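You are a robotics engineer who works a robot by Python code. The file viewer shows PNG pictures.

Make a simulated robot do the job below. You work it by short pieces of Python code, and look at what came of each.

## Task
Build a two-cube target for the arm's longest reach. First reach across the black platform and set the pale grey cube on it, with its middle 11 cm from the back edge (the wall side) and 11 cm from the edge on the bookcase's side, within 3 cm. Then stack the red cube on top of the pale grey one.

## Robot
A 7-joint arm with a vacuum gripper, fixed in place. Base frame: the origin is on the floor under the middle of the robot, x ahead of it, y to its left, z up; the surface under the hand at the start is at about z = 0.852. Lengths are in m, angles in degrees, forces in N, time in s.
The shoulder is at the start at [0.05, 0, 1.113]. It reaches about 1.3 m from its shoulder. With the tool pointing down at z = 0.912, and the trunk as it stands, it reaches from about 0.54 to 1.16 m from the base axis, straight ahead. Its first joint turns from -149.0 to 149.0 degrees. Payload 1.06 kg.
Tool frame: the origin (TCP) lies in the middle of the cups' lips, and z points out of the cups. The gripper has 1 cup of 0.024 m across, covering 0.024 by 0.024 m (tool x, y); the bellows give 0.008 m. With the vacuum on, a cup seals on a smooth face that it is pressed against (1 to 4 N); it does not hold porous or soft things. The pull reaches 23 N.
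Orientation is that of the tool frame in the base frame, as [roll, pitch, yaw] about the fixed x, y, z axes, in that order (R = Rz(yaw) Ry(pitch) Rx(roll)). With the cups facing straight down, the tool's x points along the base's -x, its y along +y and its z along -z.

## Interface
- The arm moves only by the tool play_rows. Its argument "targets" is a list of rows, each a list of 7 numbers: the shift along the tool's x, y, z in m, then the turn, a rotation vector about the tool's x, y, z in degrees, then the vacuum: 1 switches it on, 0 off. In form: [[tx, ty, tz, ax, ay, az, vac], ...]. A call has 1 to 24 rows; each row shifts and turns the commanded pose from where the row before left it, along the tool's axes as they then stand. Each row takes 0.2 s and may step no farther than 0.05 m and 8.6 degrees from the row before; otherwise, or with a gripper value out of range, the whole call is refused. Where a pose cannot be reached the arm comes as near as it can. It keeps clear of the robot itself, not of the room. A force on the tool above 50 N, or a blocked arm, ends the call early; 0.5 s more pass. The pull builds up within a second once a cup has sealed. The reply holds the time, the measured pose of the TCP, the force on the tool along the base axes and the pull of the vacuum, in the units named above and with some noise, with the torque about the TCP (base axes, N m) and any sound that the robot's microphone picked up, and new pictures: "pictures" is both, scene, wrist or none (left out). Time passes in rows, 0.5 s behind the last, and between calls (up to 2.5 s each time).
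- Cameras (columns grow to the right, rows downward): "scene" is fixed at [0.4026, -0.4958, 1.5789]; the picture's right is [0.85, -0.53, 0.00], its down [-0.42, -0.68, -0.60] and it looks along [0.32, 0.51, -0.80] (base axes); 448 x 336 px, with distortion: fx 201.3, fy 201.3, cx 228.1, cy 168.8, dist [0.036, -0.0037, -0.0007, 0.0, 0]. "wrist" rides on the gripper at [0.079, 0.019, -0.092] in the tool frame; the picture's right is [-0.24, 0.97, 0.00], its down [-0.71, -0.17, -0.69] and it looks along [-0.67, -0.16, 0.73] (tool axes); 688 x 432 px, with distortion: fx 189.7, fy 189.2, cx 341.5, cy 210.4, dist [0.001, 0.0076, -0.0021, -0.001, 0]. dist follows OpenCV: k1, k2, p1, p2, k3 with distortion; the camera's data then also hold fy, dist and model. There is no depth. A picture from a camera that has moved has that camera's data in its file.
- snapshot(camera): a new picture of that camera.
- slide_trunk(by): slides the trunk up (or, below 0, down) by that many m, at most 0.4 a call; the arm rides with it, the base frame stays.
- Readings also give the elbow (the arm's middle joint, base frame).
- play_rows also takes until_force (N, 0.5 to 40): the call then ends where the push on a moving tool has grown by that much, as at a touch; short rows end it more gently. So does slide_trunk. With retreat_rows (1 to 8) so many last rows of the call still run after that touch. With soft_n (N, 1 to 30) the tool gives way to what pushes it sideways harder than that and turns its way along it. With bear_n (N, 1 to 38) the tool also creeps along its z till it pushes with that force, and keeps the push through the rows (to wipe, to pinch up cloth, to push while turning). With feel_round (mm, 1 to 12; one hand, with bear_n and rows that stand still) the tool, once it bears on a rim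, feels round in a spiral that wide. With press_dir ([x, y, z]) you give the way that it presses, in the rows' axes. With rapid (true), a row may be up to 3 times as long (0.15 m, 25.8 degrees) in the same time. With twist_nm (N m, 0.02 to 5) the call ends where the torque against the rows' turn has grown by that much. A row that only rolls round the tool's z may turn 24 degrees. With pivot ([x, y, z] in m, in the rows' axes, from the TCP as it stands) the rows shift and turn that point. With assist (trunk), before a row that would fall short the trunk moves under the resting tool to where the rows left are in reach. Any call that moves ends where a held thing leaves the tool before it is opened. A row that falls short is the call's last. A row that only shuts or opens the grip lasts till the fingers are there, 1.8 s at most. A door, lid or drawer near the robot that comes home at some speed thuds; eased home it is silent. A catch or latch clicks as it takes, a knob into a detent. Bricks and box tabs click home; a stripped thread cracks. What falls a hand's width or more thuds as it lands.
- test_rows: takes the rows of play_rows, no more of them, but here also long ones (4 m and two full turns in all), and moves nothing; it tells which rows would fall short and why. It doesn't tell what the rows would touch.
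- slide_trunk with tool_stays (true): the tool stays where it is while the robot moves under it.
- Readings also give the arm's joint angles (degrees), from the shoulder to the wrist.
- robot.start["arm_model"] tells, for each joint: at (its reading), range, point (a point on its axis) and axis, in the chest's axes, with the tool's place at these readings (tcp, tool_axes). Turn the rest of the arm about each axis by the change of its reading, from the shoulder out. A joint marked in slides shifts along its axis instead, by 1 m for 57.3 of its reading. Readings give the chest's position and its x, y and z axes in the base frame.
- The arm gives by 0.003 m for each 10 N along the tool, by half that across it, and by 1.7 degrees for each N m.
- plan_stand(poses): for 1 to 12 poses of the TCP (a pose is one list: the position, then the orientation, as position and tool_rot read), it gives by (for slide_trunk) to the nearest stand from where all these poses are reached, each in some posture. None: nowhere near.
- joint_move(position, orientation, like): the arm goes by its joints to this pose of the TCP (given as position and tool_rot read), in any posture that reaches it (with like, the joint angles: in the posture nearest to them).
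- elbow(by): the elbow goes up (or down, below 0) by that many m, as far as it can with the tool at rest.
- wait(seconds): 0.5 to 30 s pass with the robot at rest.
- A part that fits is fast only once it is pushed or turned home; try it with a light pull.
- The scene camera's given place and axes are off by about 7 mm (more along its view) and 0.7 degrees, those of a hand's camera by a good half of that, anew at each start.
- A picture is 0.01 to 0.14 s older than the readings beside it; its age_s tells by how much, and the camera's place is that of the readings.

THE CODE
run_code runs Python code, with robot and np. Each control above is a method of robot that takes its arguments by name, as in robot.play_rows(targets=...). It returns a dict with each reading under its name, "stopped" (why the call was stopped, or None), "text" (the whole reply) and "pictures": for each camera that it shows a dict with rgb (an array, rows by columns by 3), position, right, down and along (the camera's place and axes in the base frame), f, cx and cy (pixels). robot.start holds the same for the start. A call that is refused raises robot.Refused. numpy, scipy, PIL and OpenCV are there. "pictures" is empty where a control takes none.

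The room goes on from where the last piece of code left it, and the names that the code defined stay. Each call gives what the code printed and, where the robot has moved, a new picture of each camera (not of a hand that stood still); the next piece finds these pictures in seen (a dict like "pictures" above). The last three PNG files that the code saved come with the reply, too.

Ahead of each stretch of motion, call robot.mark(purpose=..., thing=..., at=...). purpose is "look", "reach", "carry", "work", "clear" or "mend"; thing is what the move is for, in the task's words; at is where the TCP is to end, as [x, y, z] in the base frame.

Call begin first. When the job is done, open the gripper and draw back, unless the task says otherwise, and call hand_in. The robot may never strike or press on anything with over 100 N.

Request:
begin()

```text
The code runs in /workdir/runs/start0.
time: 0.0
position: [0.7649, 0.0397, 1.1173]
tool_rot: [-180.0, 0.0, 180.0]
ft_force: [0.3, -0.2, -0.3]
moment: [0.0, -0.03, 0.01]
pull: 0.0
joint angles: [-3.3, 105.5, 6.8, 8.3, 0.0, -105.5, 3.3]
elbow: [0.6684, 0.037, 1.2872]
trunk travel left (down, up): [-0.608, 0.102]
chest position: [-0.0003, 0.0016, 1.1131]
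chest axes: [[1.0, 0.0, 0.0], [0.0, 1.0, -0.0001], [0.0, 0.0001, 1.0]]
at 0 s; pictures: scene, wrist
```

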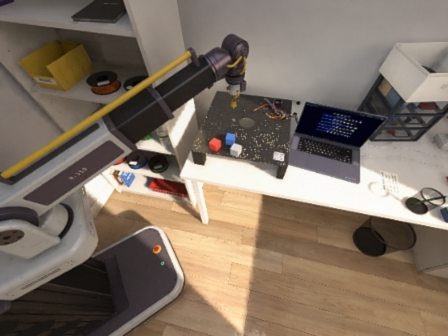

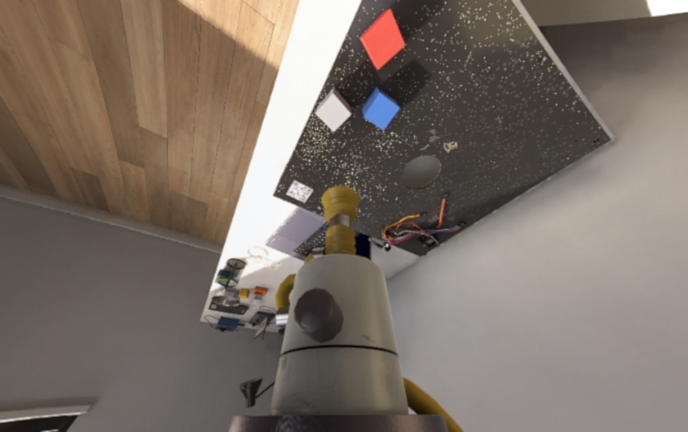

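```python
import cv2
from PIL import Image
S=robot.start
print({k:v for k,v in S.items() if k not in('pictures',)})
for c,p in S['pictures'].items():
    print(c,{k:v for k,v in p.items() if k!='rgb'})
sc=S['pictures']['scene']['rgb']; wr=S['pictures']['wrist']['rgb']
Image.fromarray(sc[70:200,170:320]).resize((1200,1040),Image.BICUBIC).save('a.png')
Image.fromarray(wr[0:280,250:640]).resize((1560,1120),Image.BICUBIC).save('b.png')
Image.fromarray(sc).resize((1344,1008),Image.BICUBIC).save('c.png')
```

```text
{'stopped': None, 'text': 'time: 0.0\nposition: [0.7649, 0.0397, 1.1173]\ntool_rot: [-180.0, 0.0, 180.0]\nft_force: [0.3, -0.2, -0.3]\nmoment: [0.0, -0.03, 0.01]\npull: 0.0\njoint angles: [-3.3, 105.5, 6.8, 8.3, 0.0, -105.5, 3.3]\nelbow: [0.6684, 0.037, 1.2872]\ntrunk travel left (down, up): [-0.608, 0.102]\nchest position: [-0.0003, 0.0016, 1.1131]\nchest axes: [[1.0, 0.0, 0.0], [0.0, 1.0, -0.0001], [0.0, 0.0001, 1.0]]', 'time': 0.0, 'position': [0.7649, 0.0397, 1.1173], 'tool_rot': [-180.0, 0.0, 180.0], 'ft_force': [0.3, -0.2, -0.3], 'moment': [0.0, -0.03, 0.01], 'pull': 0.0, 'joint angles': [-3.3, 105.5, 6.8, 8.3, 0.0, -105.5, 3.3], 'elbow': [0.6684, 0.037, 1.2872], 'trunk travel left (down, up)': [-0.608, 0.102], 'chest position': [-0.0003, 0.0016, 1.1131], 'chest axes': [[1.0, 0.0, 0.0], [0.0, 1.0, -0.0001], [0.0, 0.0001, 1.0]], 'arm_model': {'at': [-3.3, 105.46, 6.76, 8.31, 0.0, -105.46, 3.3], 'range': [[-147.0, 147.0], [38.0, 138.0], [0.0, 18.0], [0.0, 18.0], [-164.0, 164.0], [-115.0, 115.0], [-172.0, 172.0]], 'point': [[0.05, -0.0001, -0.1299], [0.05, -0.0001, 0.0001], [0.5099, 0.0264, 0.1275], [0.6688, 0.0356, 0.1715], [0.6688, 0.0356, 0.1715], [0.765, 0.0411, 0.1982], [0.765, 0.0411, 0.1332]], 'axis': [[0.0, 0.0001, -1.0], [0.0575, -0.9983, -0.0001], [0.9622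, 0.0555, 0.2666], [0.9622, 0.0555, 0.2666], [0.9622, 0.0555, 0.2666], [0.0575, -0.9983, 0.0], [0.0001, 0.0, -1.0]], 'slides': [False, False, True, True, False, False, False], 'tcp': [0.765, 0.0411, 0.0052], 'tool_axes': [[-1.0, 0.0, -0.0001], [0.0, 1.0, 0.0], [0.0001, 0.0, -1.0]]}}
scene {'position': array([ 0.4026, -0.4958,  1.5789]), 'right': array([ 0.851 , -0.5251,  0.    ]), 'down': array([-0.4191, -0.6792, -0.6025]), 'along': array([ 0.3164,  0.5127, -0.7981]), 'f': 201.3, 'cx': 228.1, 'cy': 168.8, 'fy': 201.3, 'dist': array([ 0.036 , -0.0037, -0.0007,  0.    ,  0.    ]), 'model': 'radial', 'age_s': 0.08}
wrist {'position': array([0.6865, 0.0602, 1.2092]), 'right': array([ 2.346e-01,  9.721e-01, -5.000e-04]), 'down': array([ 0.7095, -0.1709,  0.6837]), 'along': array([ 0.6645, -0.1608, -0.7297]), 'f': 189.7, 'cx': 341.5, 'cy': 210.4, 'fy': 189.2, 'dist': array([ 0.001 ,  0.0076, -0.0021, -0.001 ,  0.    ]), 'model': 'radial', 'age_s': 0.045}
at 0 s; pictures: a.png, b.png, c.png
```

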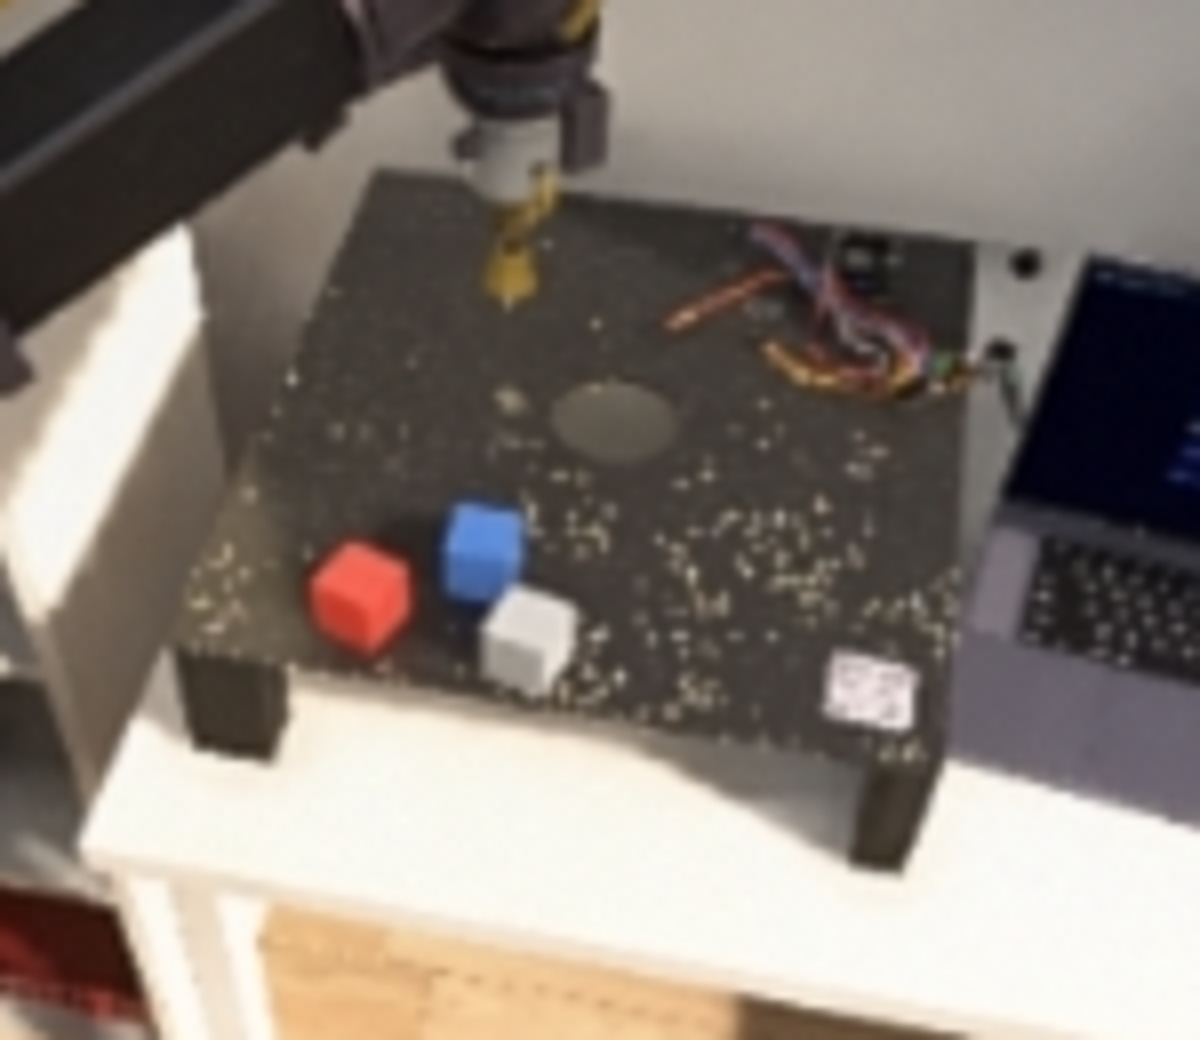

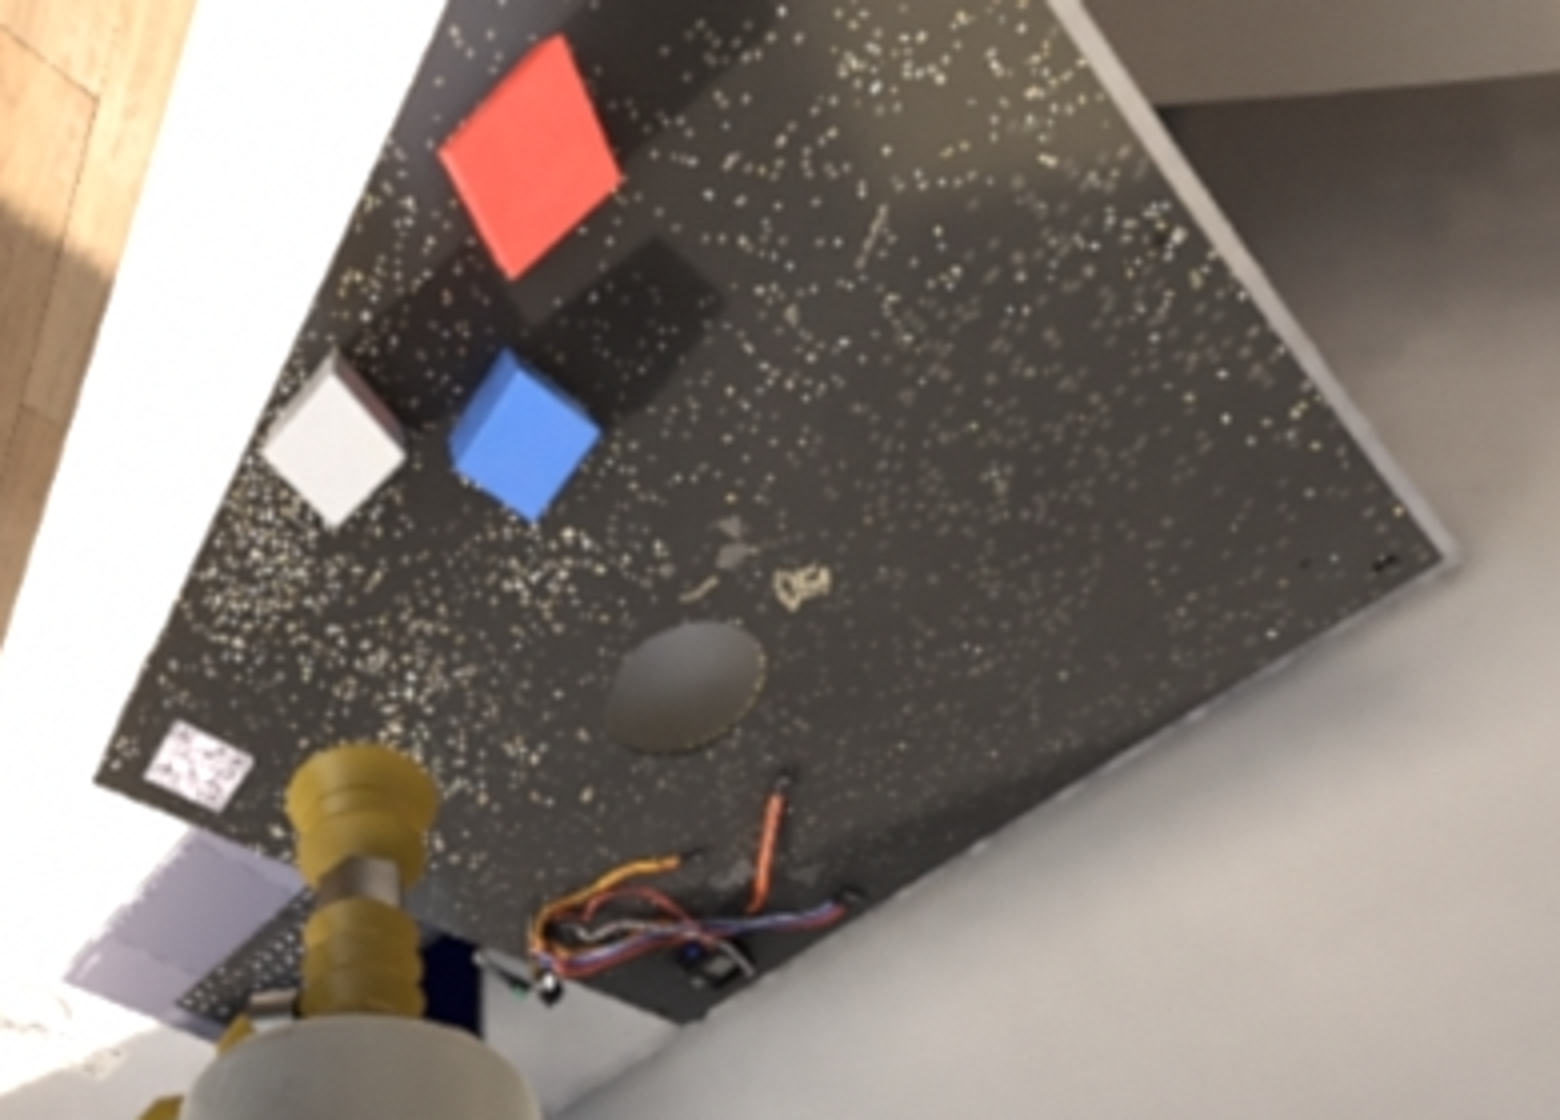

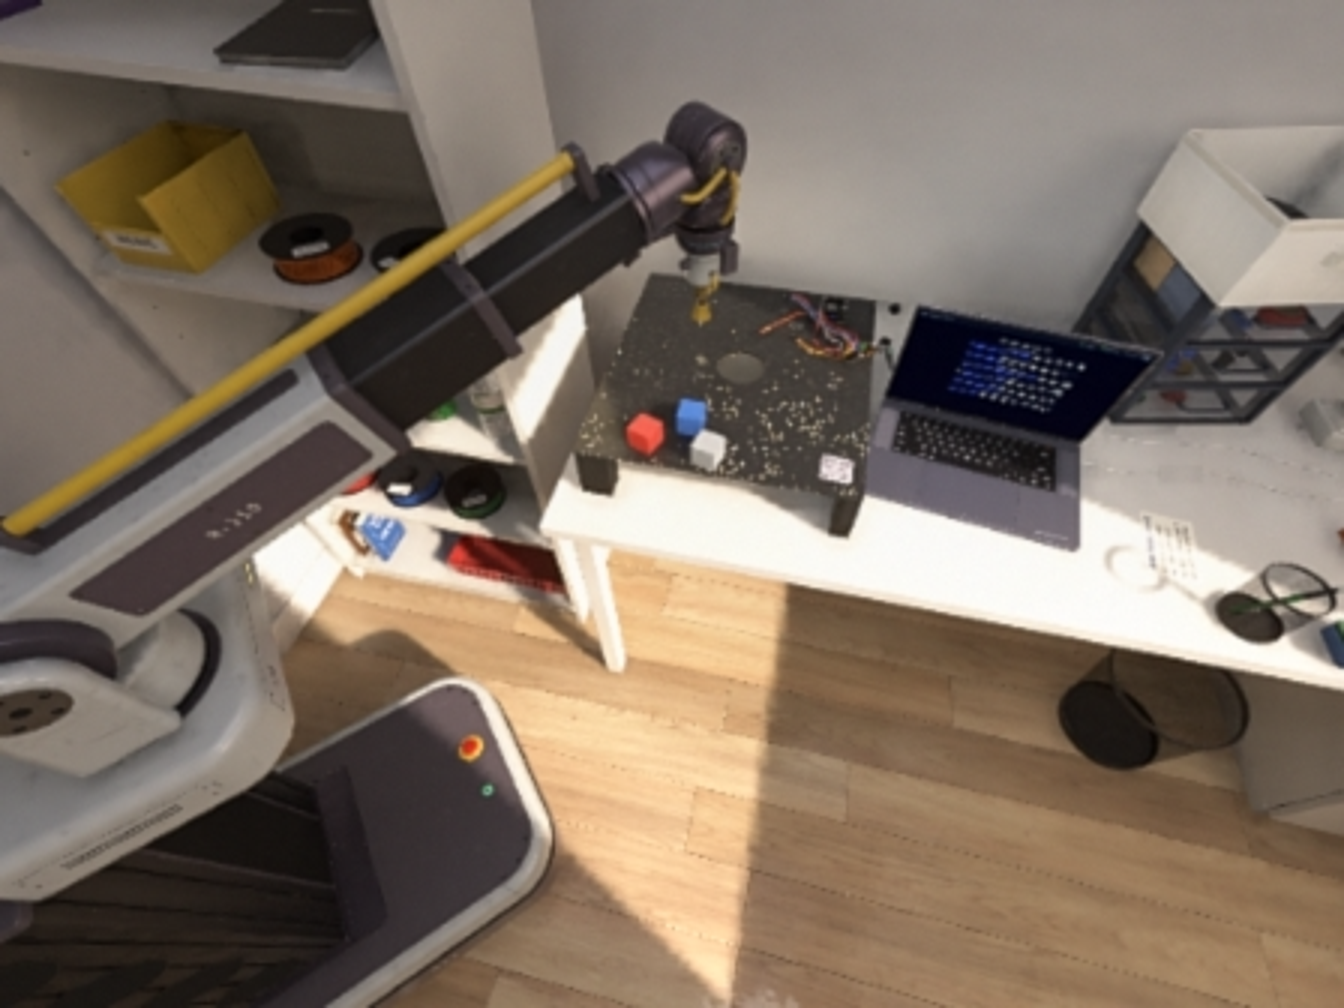

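```python
def KD(p): return np.array([[p['f'],0,p['cx']],[0,p['fy'],p['cy']],[0,0,1.]]),np.array(p['dist'],float)
def RM(p): return np.array([p['right'],p['down'],p['along']],float).T
def ray(p,uv):
    K,D=KD(p); n=cv2.undistortPoints(np.array([[uv]],float),K,D)[0,0]
    d=RM(p)@np.array([n[0],n[1],1]); return np.array(p['position'],float),d/np.linalg.norm(d)
def onz(p,uv,z):
    o,d=ray(p,uv); return o+d*(z-o[2])/d[2]
def proj(p,X):
    K,D=KD(p); X=np.atleast_2d(np.array(X,float)); c=(X-p['position'])@RM(p)
    return cv2.projectPoints(c,np.zeros(3),np.zeros(3),K,D)[0][:,0]
def tri(obs):
    A=np.zeros((3,3));b=np.zeros(3);rs=[ray(p,uv) for p,uv in obs]
    for o,d in rs:
        M=np.eye(3)-np.outer(d,d);A+=M;b+=M@o
    X=np.linalg.solve(A,b)
    return X,[np.linalg.norm(np.cross(X-o,d)) for o,d in rs]
np.set_printoptions(precision=4,suppress=True)
P0=S['pictures']['scene'];W0=S['pictures']['wrist']
A=lambda u,v:(170+(u+.5)/8-.5,70+(v+.5)/8-.5)
B=lambda u,v:(250+(u+.5)/4-.5,(v+.5)/4-.5)
pairs={'backleft':(A(377,171),B(1443,556)),'frontright':(A(943,768),B(94,779)),'backright':(A(976,241),B(690,1025)),
'hole':(A(614,422),B(686,687)),'qr':(A(872,690),B(198,766)),'greytop':(A(530,618),B(334,447)),'redtop':(A(362,577),B(532,163)),'bluetop':(A(487,530),B(526,445))}
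for k,(a,b) in pairs.items():
    print(k,tri([(P0,a),(W0,b)]),onz(P0,a,.852),onz(W0,b,.852))
print('frontleft',onz(P0,A(172,647),.852))
for z in (.882,.887,.892):
  for nm,cs in {'grey':[(335,368),(405,455),(333,528),(262,453)],'red':[(562,33),(623,180),(513,280),(439,153)],'blue':[(520,368),(600,432),(532,522),(455,463)]}.items():
    X=np.array([onz(W0,B(*c),z) for c in cs]); print(z,nm,X.mean(0),np.linalg.norm(X-np.roll(X,1,0),axis=1), [round(np.degrees(np.arctan2(d[1],d[0]))%90,1) for d in X-np.roll(X,1,0)])
for c in [(1050,0),(1250,290),(1443,556),(1100,765),(860,910),(445,0),(94,779)]: print(c,onz(W0,B(*c),.852))
```

```text
backleft (array([0.838 , 0.3181, 1.0052]), [np.float64(0.0003434910156885557), np.float64(0.0003434910156887898)]) [0.9538 0.5351 0.852 ] [0.9526 0.5121 0.852 ]
frontright (array([ 0.9203, -0.1604,  0.8613]), [np.float64(0.0032073698172621224), np.float64(0.003207369817262186)]) [ 0.931  -0.1554  0.852 ] [ 0.9226 -0.165   0.852 ]
backright (array([1.2629, 0.1921, 0.868 ]), [np.float64(0.006265077030435076), np.float64(0.006265077030435167)]) [1.2916 0.2148 0.852 ] [1.2779 0.1941 0.852 ]
hole (array([0.9258, 0.1693, 0.8731]), [np.float64(0.0008550171152477902), np.float64(0.0008550171152476556)]) [0.9425 0.1897 0.852 ] [0.9397 0.1761 0.852 ]
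qr (array([ 0.923 , -0.0963,  0.8639]), [np.float64(0.0026249367187467128), np.float64(0.002624936718746876)]) [ 0.935  -0.0889  0.852 ] [ 0.9279 -0.1009  0.852 ]
greytop (array([0.7671, 0.0278, 0.9023]), [np.float64(0.00020121252407127535), np.float64(0.00020121252407117633)]) [0.7944 0.0667 0.852 ] [0.7801 0.0226 0.852 ]
redtop (array([0.7041, 0.1075, 0.9005]), [np.float64(0.002161456062112427), np.float64(0.002161456062112582)]) [0.7236 0.1517 0.852 ] [0.7091 0.1138 0.852 ]
bluetop (array([0.7811, 0.0966, 0.9082]), [np.float64(7.719117615249228e-05), np.float64(7.71911761528855e-05)]) [0.8129 0.1462 0.852 ] [0.7987 0.1034 0.852 ]
frontleft [0.5965 0.1604 0.852 ]
0.882 grey [0.7745 0.025  0.882 ] [0.0417 0.0402 0.0412 0.04  ] [np.float64(30.6), np.float64(28.6), np.float64(30.5), np.float64(29.4)]
0.882 red [0.7083 0.1097 0.882 ] [0.0426 0.0407 0.0411 0.0425] [np.float64(22.7), np.float64(25.3), np.float64(25.0), np.float64(27.3)]
0.882 blue [0.7907 0.0998 0.882 ] [0.0392 0.0405 0.0405 0.0414] [np.float64(43.1), np.float64(44.3), np.float64(44.5), np.float64(42.4)]
0.887 grey [0.7732 0.0256 0.887 ] [0.0411 0.0395 0.0406 0.0394] [np.float64(30.6), np.float64(28.6), np.float64(30.5), np.float64(29.4)]
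0.887 red [0.708  0.1089 0.887 ] [0.042  0.0401 0.0404 0.0418] [np.float64(22.7), np.float64(25.3), np.float64(25.0), np.float64(27.3)]
0.887 blue [0.7892 0.0992 0.887 ] [0.0386 0.0398 0.0399 0.0408] [np.float64(43.1), np.float64(44.3), np.float64(44.5), np.float64(42.4)]
0.892 grey [0.7719 0.0261 0.892 ] [0.0405 0.0389 0.04   0.0388] [np.float64(30.6), np.float64(28.6), np.float64(30.5), np.float64(29.4)]
0.892 red [0.7077 0.1082 0.892 ] [0.0413 0.0394 0.0398 0.0412] [np.float64(22.7), np.float64(25.3), np.float64(25.0), np.float64(27.3)]
0.892 blue [0.7876 0.0986 0.892 ] [0.038  0.0392 0.0393 0.0402] [np.float64(43.1), np.float64(44.3), np.float64(44.5), np.float64(42.4)]
(1050, 0) [0.7125 0.2727 0.852 ]
(1250, 290) [0.8125 0.3729 0.852 ]
(1443, 556) [0.9526 0.5121 0.852 ]
(1100, 765) [1.0524 0.4134 0.852 ]
(860, 910) [1.1565 0.3033 0.852 ]
(445, 0) [0.6654 0.0904 0.852 ]
(94, 779) [ 0.9226 -0.165   0.852 ]
at 0 s; pictures: none, as the robot has not moved
```

```python
ims=[robot.snapshot(camera='scene')['pictures']['scene']['rgb'].astype(float) for i in range(6)]
scm=np.mean(ims,0).astype(np.uint8)
ims=[robot.snapshot(camera='wrist')['pictures']['wrist'] for i in range(4)]
wrm=np.mean([i['rgb'].astype(float) for i in ims],0).astype(np.uint8)
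print([i['position'] for i in ims])
Image.fromarray(scm[0:240,100:260]).resize((960,1440),Image.BICUBIC).save('a.png')
Image.fromarray(wrm[0:160,480:688]).resize((1248,960),Image.BICUBIC).save('b.png')
```

```text
[array([0.6865, 0.0602, 1.2092]), array([0.6865, 0.0602, 1.2092]), array([0.6865, 0.0602, 1.2092]), array([0.6865, 0.0602, 1.2092])]
at 0 s; pictures: a.png, b.png
```

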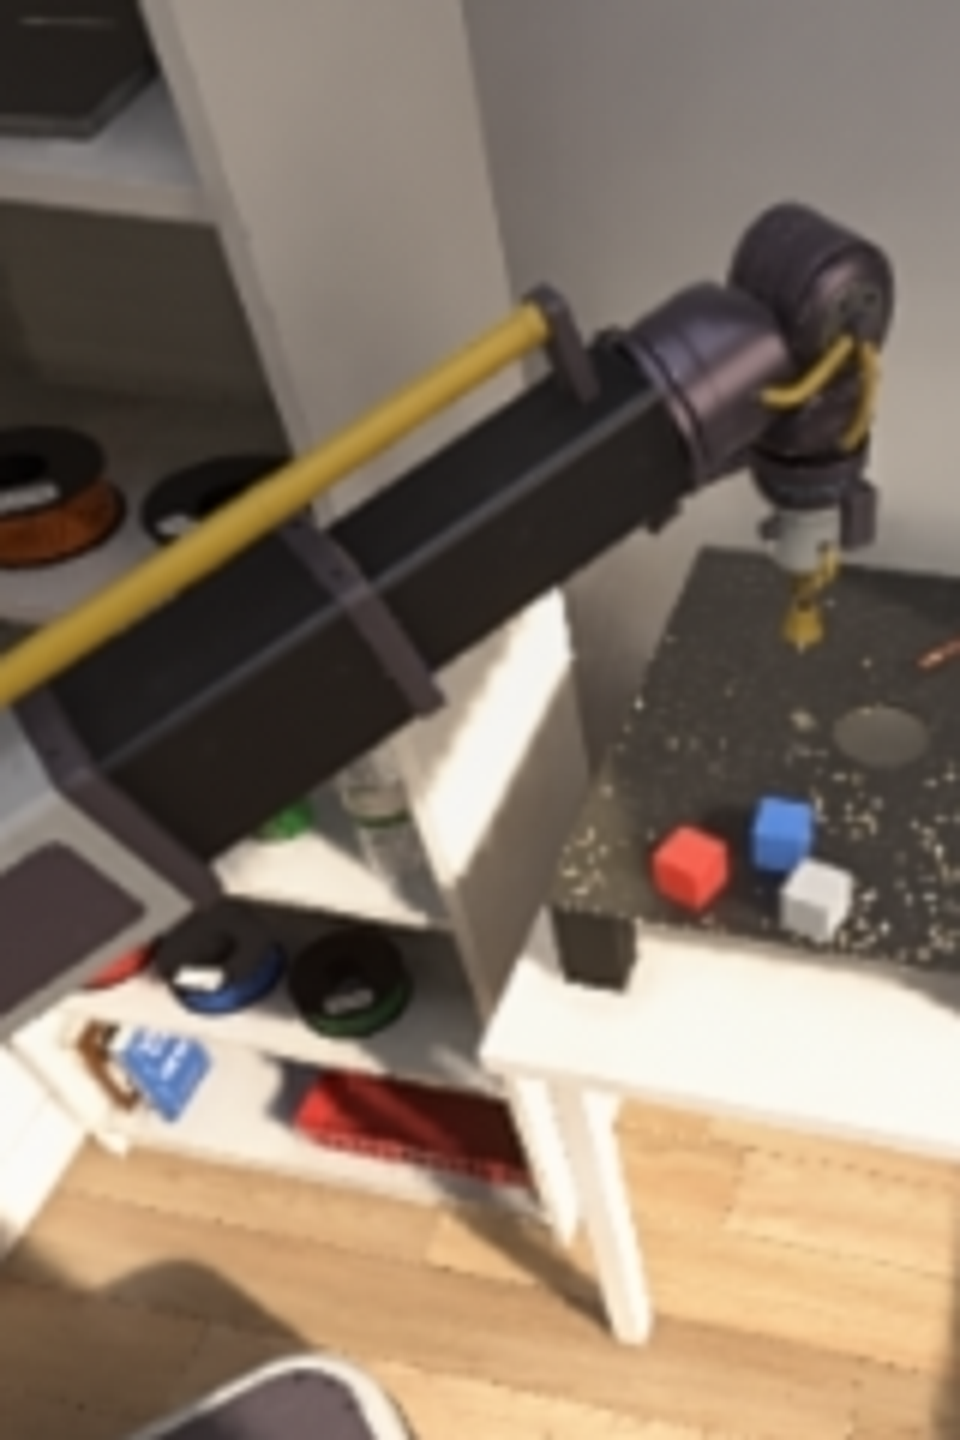

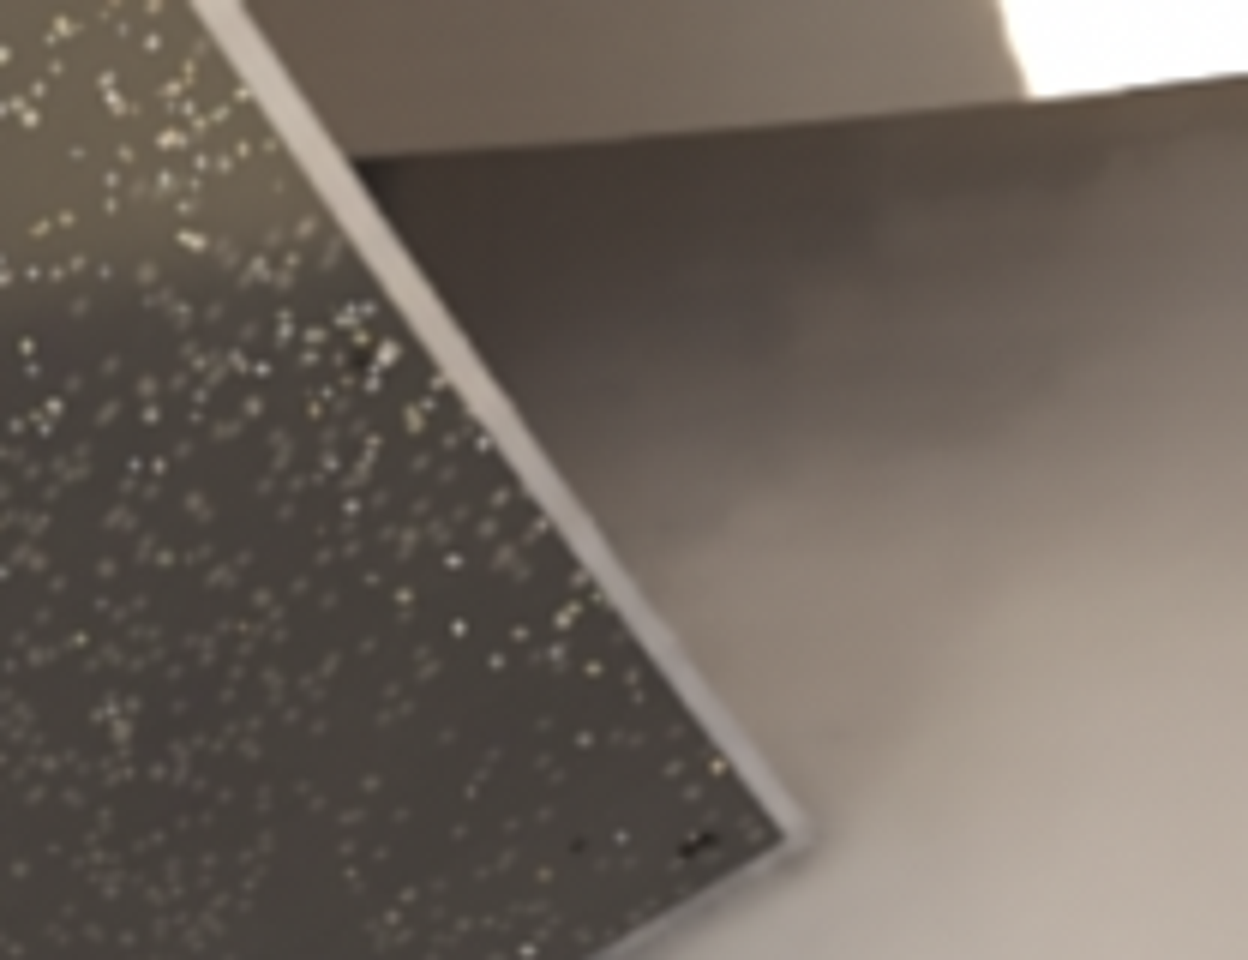

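```python
A2=lambda u,v:(100+(u+.5)/6-.5,(v+.5)/6-.5)
B2=lambda u,v:(480+(u+.5)/6-.5,(v+.5)/6-.5)
print('foot',onz(P0,A2(570,1245),0),'leftfoot',onz(P0,A2(122,1152),0),'deskleg',onz(P0,A2(632,1343),0))
def bear(p,uv):
    o,d=ray(p,uv);return np.degrees(np.arctan2(d[1],d[0]))
print('front edge inner',[bear(P0,A2(*c)) for c in [(140,0),(218,225),(290,450),(460,950),(485,1030),(555,1235)]])
print('front edge outer',[bear(P0,A2(*c)) for c in [(168,0),(248,235),(310,430),(415,765),(455,880),(572,1240)]])
print('back edge',[bear(P0,A2(*c)) for c in [(460,0),(512,290),(560,595),(572,655),(588,780)]])
print('back edge w',[bear(W0,B2(*c)) for c in [(355,158),(700,132),(1030,100),(1245,75)]])
print('sun corner',tri([(P0,A2(572,657)),(W0,B2(1030,100))]))
for z in (.72,.75,.76): print('desk corner',onz(P0,A2(480,1052),z),'leg',onz(P0,A2(565,980),z), onz(W0,B2(355,158),z),onz(W0,B2(240,0),z),onz(W0,B2(810,825),z))
```

```text
foot [0.5677 0.3192 0.    ] leftfoot [0.0681 0.8097 0.    ] deskleg [0.5755 0.1435 0.    ]
front edge inner [np.float64(80.34718814068881), np.float64(80.25368968767252), np.float64(80.36207398340115), np.float64(80.02474608908385), np.float64(80.06379792102369), np.float64(79.63623355735011)]
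front edge outer [np.float64(79.46335596700587), np.float64(79.28973873956497), np.float64(79.27092889188424), np.float64(79.25464794484805), np.float64(78.99180210234935), np.float64(78.22926943136318)]
back edge [np.float64(69.62731610671186), np.float64(69.45305747087632), np.float64(69.509822838473), np.float64(69.38257122376324), np.float64(69.61022204254566)]
back edge w [np.float64(76.62418188080572), np.float64(76.64334177120372), np.float64(76.60124436209979), np.float64(76.55834581379962)]
sun corner (array([0.7942, 0.5321, 0.7751]), [np.float64(0.006352738873800585), np.float64(0.006352738873800548)])
desk corner [0.5067 0.1548 0.72  ] leg [0.6046 0.1887 0.72  ] [0.7696 0.4098 0.72  ] [0.7254 0.3632 0.72  ] [1.0489 0.6858 0.72  ]
desk corner [0.5031 0.132  0.75  ] leg [0.5976 0.1648 0.75  ] [0.7645 0.3884 0.75  ] [0.723  0.3446 0.75  ] [1.0266 0.6475 0.75  ]
desk corner [0.5019 0.1245 0.76  ] leg [0.5952 0.1568 0.76  ] [0.7628 0.3812 0.76  ] [0.7222 0.3384 0.76  ] [1.0192 0.6347 0.76  ]
at 0 s; pictures: none, as the robot has not moved
```

```python
sh=np.array([0.05,0.0,1.113]);ax=np.array([0.9622,0.0555,0.2666]);lat=np.array([-0.0575,0.9983,0]);up=np.cross(ax,lat)
k=6
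im=np.array(Image.fromarray(scm[20:230,0:260]).resize((260*k,210*k),Image.BICUBIC))
def pp(X): 
    q=proj(P0,X); return np.round((q-[0,20]+.5)*k-.5).astype(np.int32)
for s in (0.2,0.3,0.4,0.5,0.6):
    for w,col in ((0.04,(0,255,0)),(0.06,(255,0,0))):
        X=[sh+ax*s+lat*a*w+up*b*w for a,b in((1,1),(1,-1),(-1,-1),(-1,1))]
        cv2.polylines(im,[pp(X)],True,col,1)
cv2.polylines(im,[pp([sh+ax*s for s in np.linspace(0,0.743,20)]+[S['position']])],False,(0,255,255),1)
Image.fromarray(im).save('a.png')
```

```text
at 0 s; pictures: a.png
```

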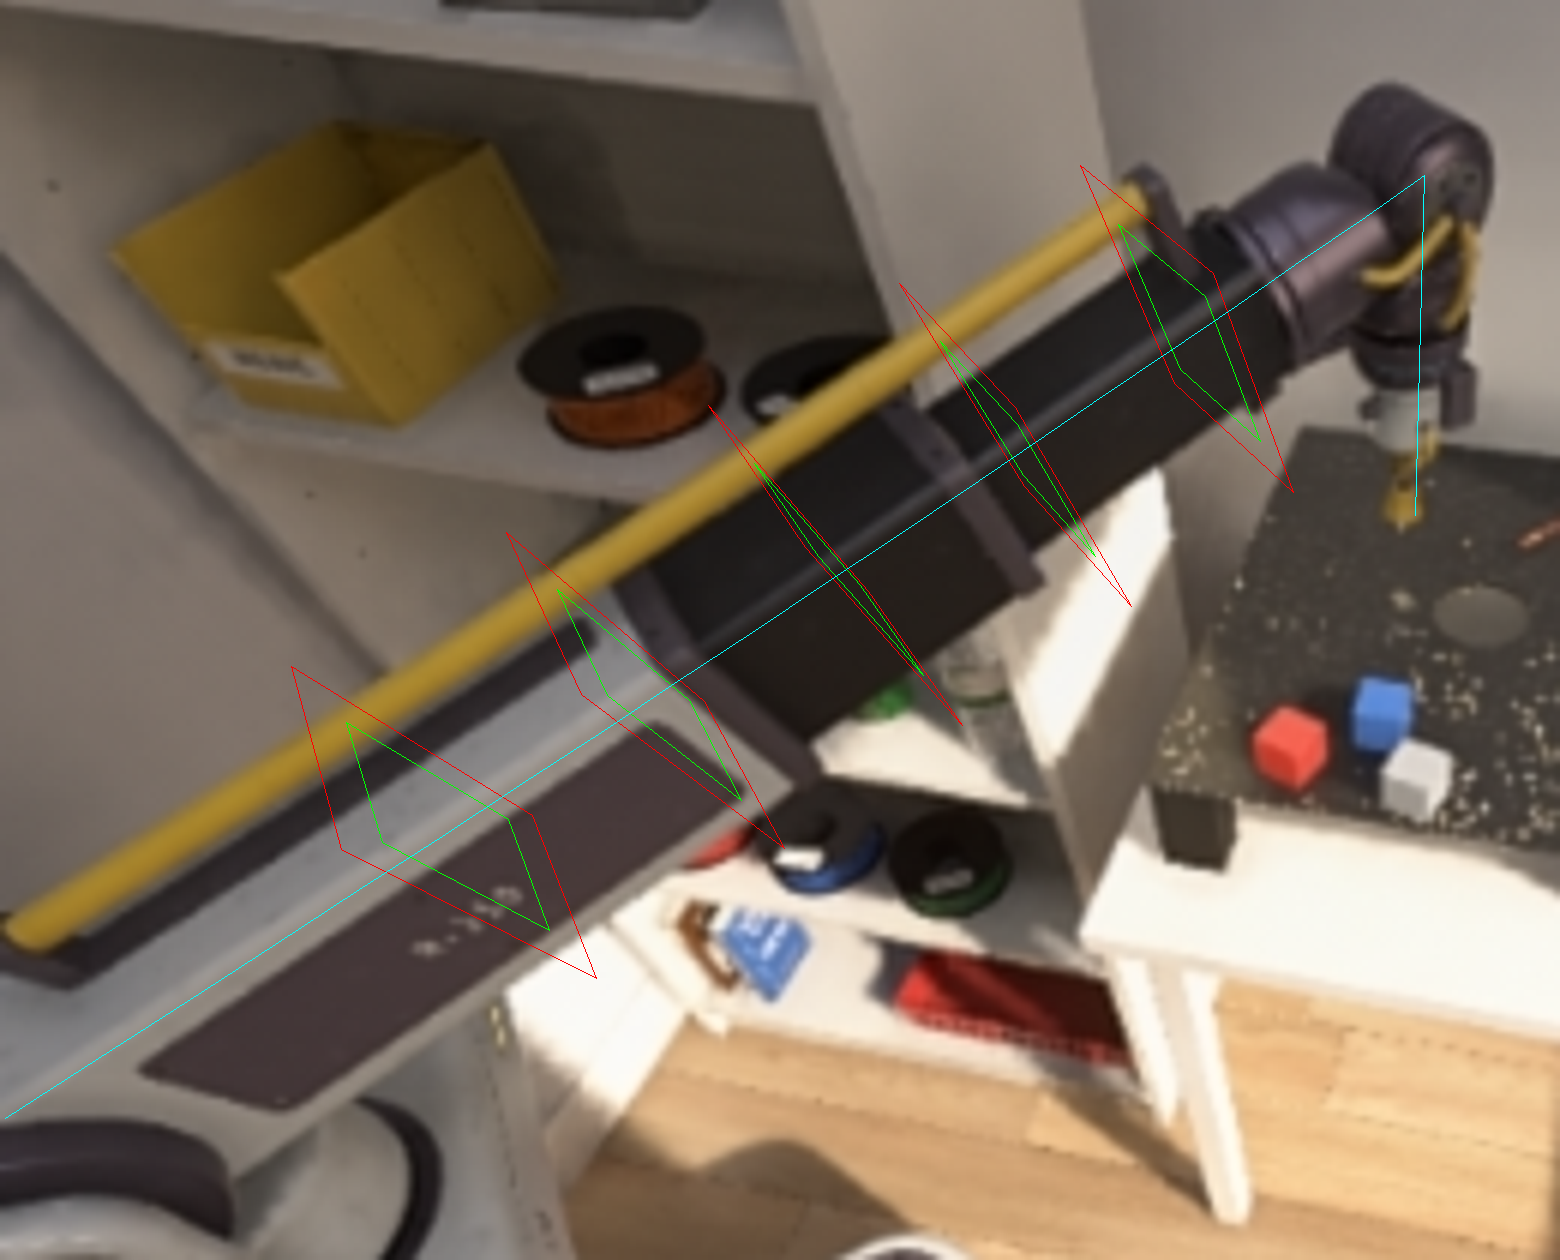

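```python
from scipy.spatial.transform import Rotation as Rot
from scipy.interpolate import BSpline
st={'pos':np.array(S['position']),'yaw':0.0}
R0=np.diag([-1.,1,-1])
def Rt(y): return Rot.from_euler('z',y,degrees=True).as_matrix()@R0
def mkrows(pts,yaws,vac):
    rows=[];p=st['pos'].copy();y=st['yaw']
    for q,yy in zip(pts,yaws):
        d=Rt(y).T@(q-p); rows.append([*map(float,d),0.,0.,float(-(yy-y)),vac]);p=q;y=yy
    return rows
def path(ctrl,n):
    C=np.array([st['pos']]+[np.array(c,float) for c in ctrl]);k=min(3,len(C)-1)
    t=np.r_[[0]*k,np.linspace(0,1,len(C)-k+1),[1]*k]
    D=BSpline(t,C,k)(np.linspace(0,1,500));s=np.r_[0,np.cumsum(np.linalg.norm(np.diff(D,axis=0),axis=1))]
    u=np.arange(1,n+1)/n;u=(1-np.cos(np.pi*u))/2
    return np.array([np.interp(u*s[-1],s,D[:,i]) for i in range(3)]).T,u
def show(r): print({k:r.get(k) for k in('stopped','time','position','tool_rot','ft_force','moment','pull','joint angles')}, [l for l in r['text'].split('\n') if 'sound' in l.lower()])
def go(ctrl,n,vac,yaw=None,test=False,**kw):
    pts,u=path(ctrl,n); yaw=st['yaw'] if yaw is None else yaw
    rows=mkrows(pts,st['yaw']+u*(yaw-st['yaw']),vac)
    if test: return robot.test_rows(targets=rows)
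    r=robot.play_rows(targets=rows,**kw);show(r)
    st['pos']=np.array(r['position']) if r['stopped'] else pts[-1]; st['yaw']=yaw
    return r
G=np.array([0.772,0.026,0.892])
robot.mark(purpose='reach',thing='pale grey cube',at=G.tolist())
r=go([[G[0],G[1],1.02],[G[0],G[1],0.93]],8,0)
```

```text
{'stopped': None, 'time': 2.1, 'position': [0.7721, 0.0261, 0.9282], 'tool_rot': [-180.0, 0.0, 180.0], 'ft_force': [-0.2, -0.2, -0.5], 'moment': [-0.01, 0.01, 0.0], 'pull': 0.1, 'joint angles': [-2.2, 90.8, 6.2, 7.7, 0.0, -90.8, 2.2]} []
at 2 s; pictures: scene, wrist
```

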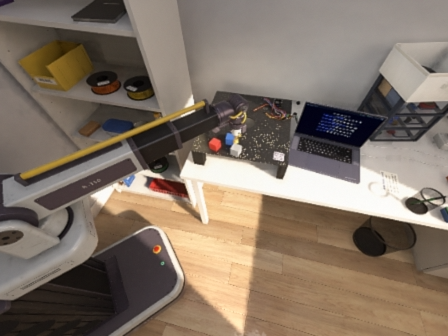

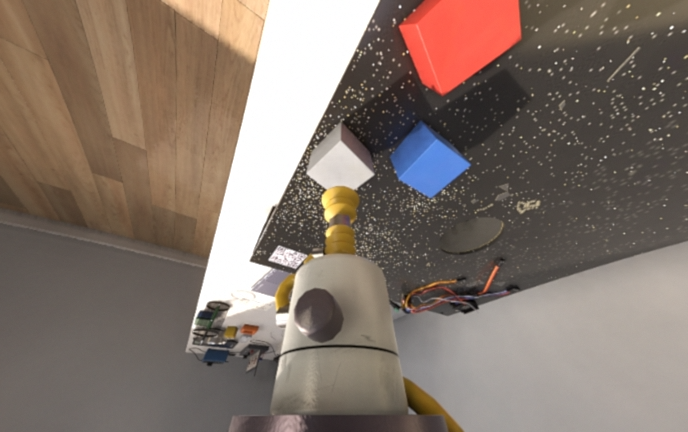

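```python
W1=seen['wrist'];print(W1['position'])
Image.fromarray(W1['rgb'][0:240,280:560]).resize((1400,1200),Image.BICUBIC).save('a.png')
```

```text
[0.6923 0.048  1.0218]
at 2 s; pictures: a.png
```

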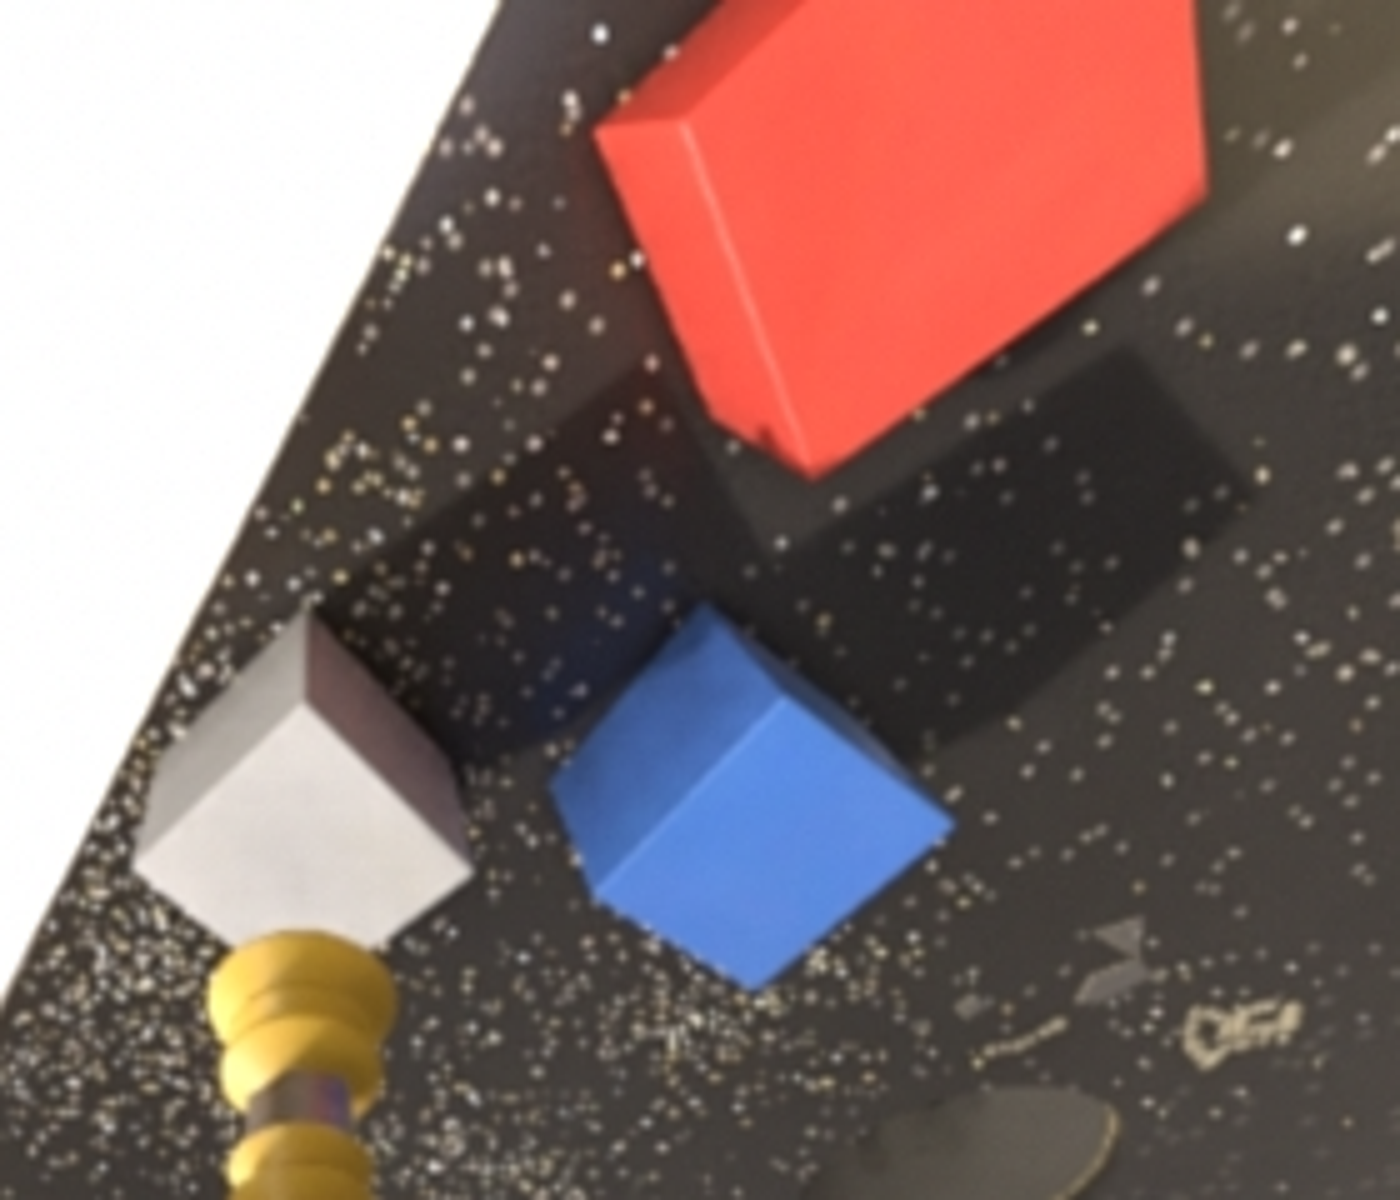

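```python
C=lambda u,v:(280+(u+.5)/5-.5,(v+.5)/5-.5)
prs={'g0':((335,368),(305,703)),'g1':((405,455),(473,871)),'g3':((262,453),(134,862)),
'r1':((623,180),(1208,192)),'r2':((513,280),(815,480)),'r3':((442,153),(686,122)),
'b0':((520,368),(783,693)),'b1':((600,432),(955,823)),'b2':((532,522),(753,992)),'b3':((455,463),(595,896)),'mark':((802,585),(1240,1032))}
for k,(a,b) in prs.items(): print(k,tri([(W0,B(*a)),(W1,C(*b))]),onz(W1,C(*b),.892))
print('bottom',onz(W1,C(309,603),.852),onz(W1,C(594,130),.852),onz(W1,C(712,415),.852))
print('cup',onz(W1,C(303,995),W1['position'][2]-0.092), W1['right'],W1['along'])
print(robot.snapshot(camera='wrist')['text'])
```

```text
g0 (array([0.7439, 0.0346, 0.8959]), [np.float64(0.0002291636734833716), np.float64(0.00022916367348331567)]) [0.7455 0.0345 0.892 ]
g1 (array([0.7789, 0.0533, 0.8911]), [np.float64(0.0006316258597770694), np.float64(0.0006316258597770493)]) [0.7781 0.0539 0.892 ]
g3 (array([ 0.7674, -0.0012,  0.885 ]), [np.float64(0.0009920908377467506), np.float64(0.000992090837746823)]) [0.7639 0.0022 0.892 ]
r1 (array([0.7174, 0.1354, 0.8907]), [np.float64(2.2741275392096488e-05), np.float64(2.274127539212353e-05)]) [0.7171 0.1346 0.892 ]
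r2 (array([0.7334, 0.0991, 0.8939]), [np.float64(0.00044911758446386025), np.float64(0.00044911758446355705)]) [0.7337 0.1001 0.892 ]
r3 (array([0.6977, 0.0801, 0.9062]), [np.float64(0.0004588726770959952), np.float64(0.00045887267709603243)]) [0.6989 0.084  0.892 ]
b0 (array([0.7602, 0.0991, 0.8914]), [np.float64(0.00019660227823727273), np.float64(0.00019660227823736675)]) [0.7597 0.099  0.892 ]
b1 (array([0.7883, 0.1268, 0.8909]), [np.float64(0.0004641753302393321), np.float64(0.00046417533023925526)]) [0.7871 0.1264 0.892 ]
b2 (array([0.8157, 0.0988, 0.8913]), [np.float64(0.0006431190153436346), np.float64(0.0006431190153437898)]) [0.8147 0.0991 0.892 ]
b3 (array([0.7846, 0.0714, 0.8962]), [np.float64(0.00047290862544134993), np.float64(0.000472908625441419)]) [0.7875 0.0726 0.892 ]
mark (array([0.8935, 0.2286, 0.852 ]), [np.float64(0.00020216162065284367), np.float64(0.00020216162065281532)]) [0.846  0.1861 0.892 ]
bottom [0.7453 0.0351 0.852 ] [0.6988 0.0838 0.852 ] [0.7338 0.1001 0.852 ]
cup [0.7662 0.0292 0.9298] [ 0.2353  0.972  -0.0004] [ 0.6655 -0.1613 -0.7287]
taken
at 2 s; pictures: none, as the robot has not moved
```

```python
def rowsto(pts,vac,**kw):
    pts=np.array(pts,float)
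    r=robot.play_rows(targets=mkrows(pts,[st['yaw']]*len(pts),vac),**kw);show(r)
    if r['stopped']: st['pos']=np.array([pts[-1][0],pts[-1][1],r['position'][2]])
    else: st['pos']=pts[-1]
    return r
gx,gy=0.7745,0.0255
r=rowsto([[0.7735,0.0257,0.925],[gx,gy,0.92]]+[[gx,gy,z] for z in (0.915,0.91,0.905,0.9,0.896,0.893,0.891,0.889,0.887,0.885,0.883)],1,until_force=2.5)
print(r['text'])
```

```text
{'stopped': "stopped in row 11: the force on the tool changed by as much as was asked; the commanded pose now lies on the row's line, as far along as the tool got", 'time': 4.9, 'position': [0.7752, 0.0272, 0.8911], 'tool_rot': [-180.0, 0.0, 180.0], 'ft_force': [-1.0, -1.0, 0.6], 'moment': [0.01, -0.01, 0.02], 'pull': 22.7, 'joint angles': [-2.2, 87.8, 6.3, 7.8, 0.0, -87.8, 2.2]} []
time: 4.9
position: [0.7752, 0.0272, 0.8911]
tool_rot: [-180.0, 0.0, 180.0]
ft_force: [-1.0, -1.0, 0.6]
moment: [0.01, -0.01, 0.02]
pull: 22.7
joint angles: [-2.2, 87.8, 6.3, 7.8, 0.0, -87.8, 2.2]
elbow: [0.6763, 0.0238, 1.0929]
joints allow a turn about the tool's z of: [170.0, -170.0]
trunk travel left (down, up): [-0.608, 0.102]
chest position: [-0.0004, 0.0016, 1.113]
chest axes: [[1.0, 0.0, 0.0001], [0.0, 1.0, 0.0], [-0.0001, 0.0, 1.0]]
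stopped in row 11: the force on the tool changed by as much as was asked; the commanded pose now lies on the row's line, as far along as the tool got
at 5 s; pictures: scene, wrist
```

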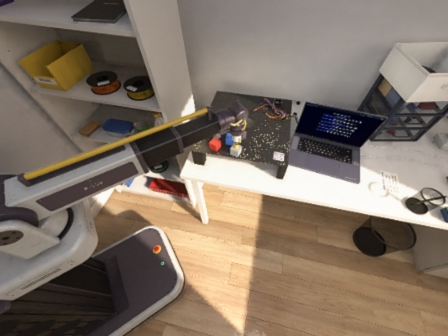

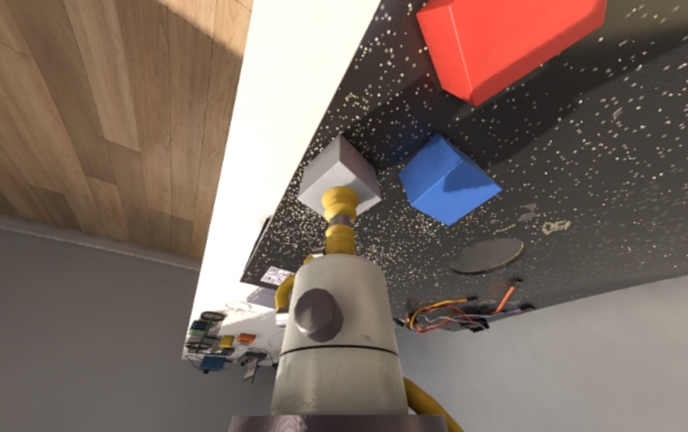

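```python
W2=seen['wrist']
T=np.array([0.955,0.355,0.891])
ctrl=[[gx,gy,0.95],[gx+0.005,gy+0.005,0.99],[T[0]-0.02,T[1]-0.035,0.99],[T[0],T[1],0.96],[T[0],T[1],0.92]]
print(path(ctrl,17)[0])
t=go(ctrl,17,1,test=True);print(t['text'])
```

```text
[[0.7745 0.0255 0.8951]
 [0.7746 0.0256 0.9071]
 [0.7752 0.0265 0.9266]
 [0.7786 0.032  0.952 ]
 [0.7905 0.0529 0.9725]
 [0.808  0.0844 0.9813]
 [0.8274 0.1201 0.9855]
 [0.8478 0.1578 0.9875]
 [0.8686 0.1963 0.9878]
 [0.889  0.2341 0.9866]
 [0.9083 0.2699 0.9838]
 [0.9259 0.3023 0.9788]
 [0.9408 0.3294 0.9698]
 [0.9508 0.3475 0.9538]
 [0.9543 0.3538 0.9359]
 [0.955  0.3549 0.924 ]
 [0.955  0.355  0.92  ]]
every row is in reach
at 5 s; pictures: scene, wrist
```

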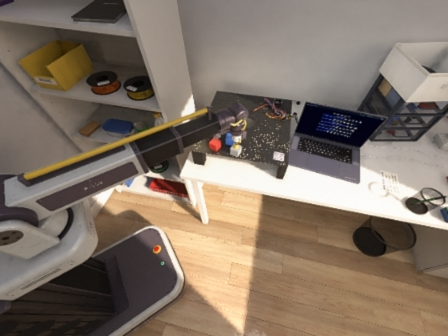

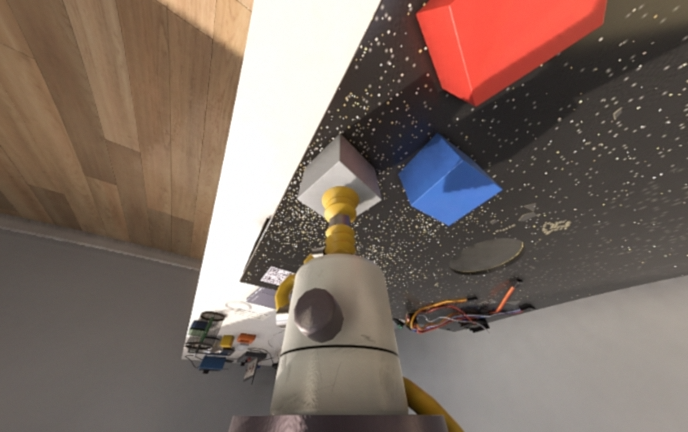

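```python
robot.mark(purpose='carry',thing='pale grey cube',at=T.tolist())
r=go(ctrl,17,1)
```

```text
{'stopped': None, 'time': 8.7, 'position': [0.9541, 0.3557, 0.921], 'tool_rot': [-180.0, 0.0, 180.0], 'ft_force': [0.1, 0.3, -0.2], 'moment': [0.05, -0.03, 0.01], 'pull': 23.0, 'joint angles': [-21.5, 90.1, 13.5, 14.7, 0.0, -90.1, 21.5]} []
at 9 s; pictures: scene, wrist
```

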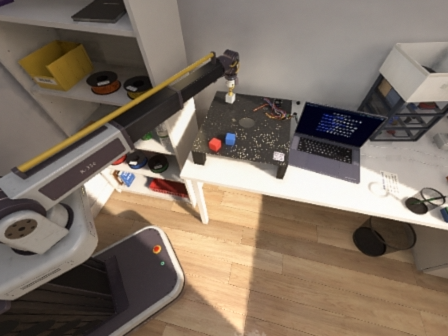

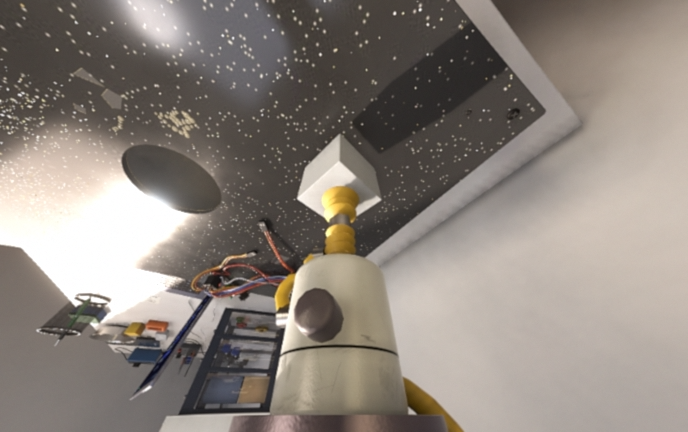

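```python
W3=seen['wrist'];print(W3['position'])
Image.fromarray(W3['rgb'][0:270,280:600]).resize((1600,1350),Image.BICUBIC).save('a.png')
Image.fromarray(seen['scene']['rgb'][20:200,100:320]).resize((1320,1080),Image.BICUBIC).save('b.png')
```

```text
[0.8752 0.3772 1.0125]
at 9 s; pictures: a.png, b.png
```

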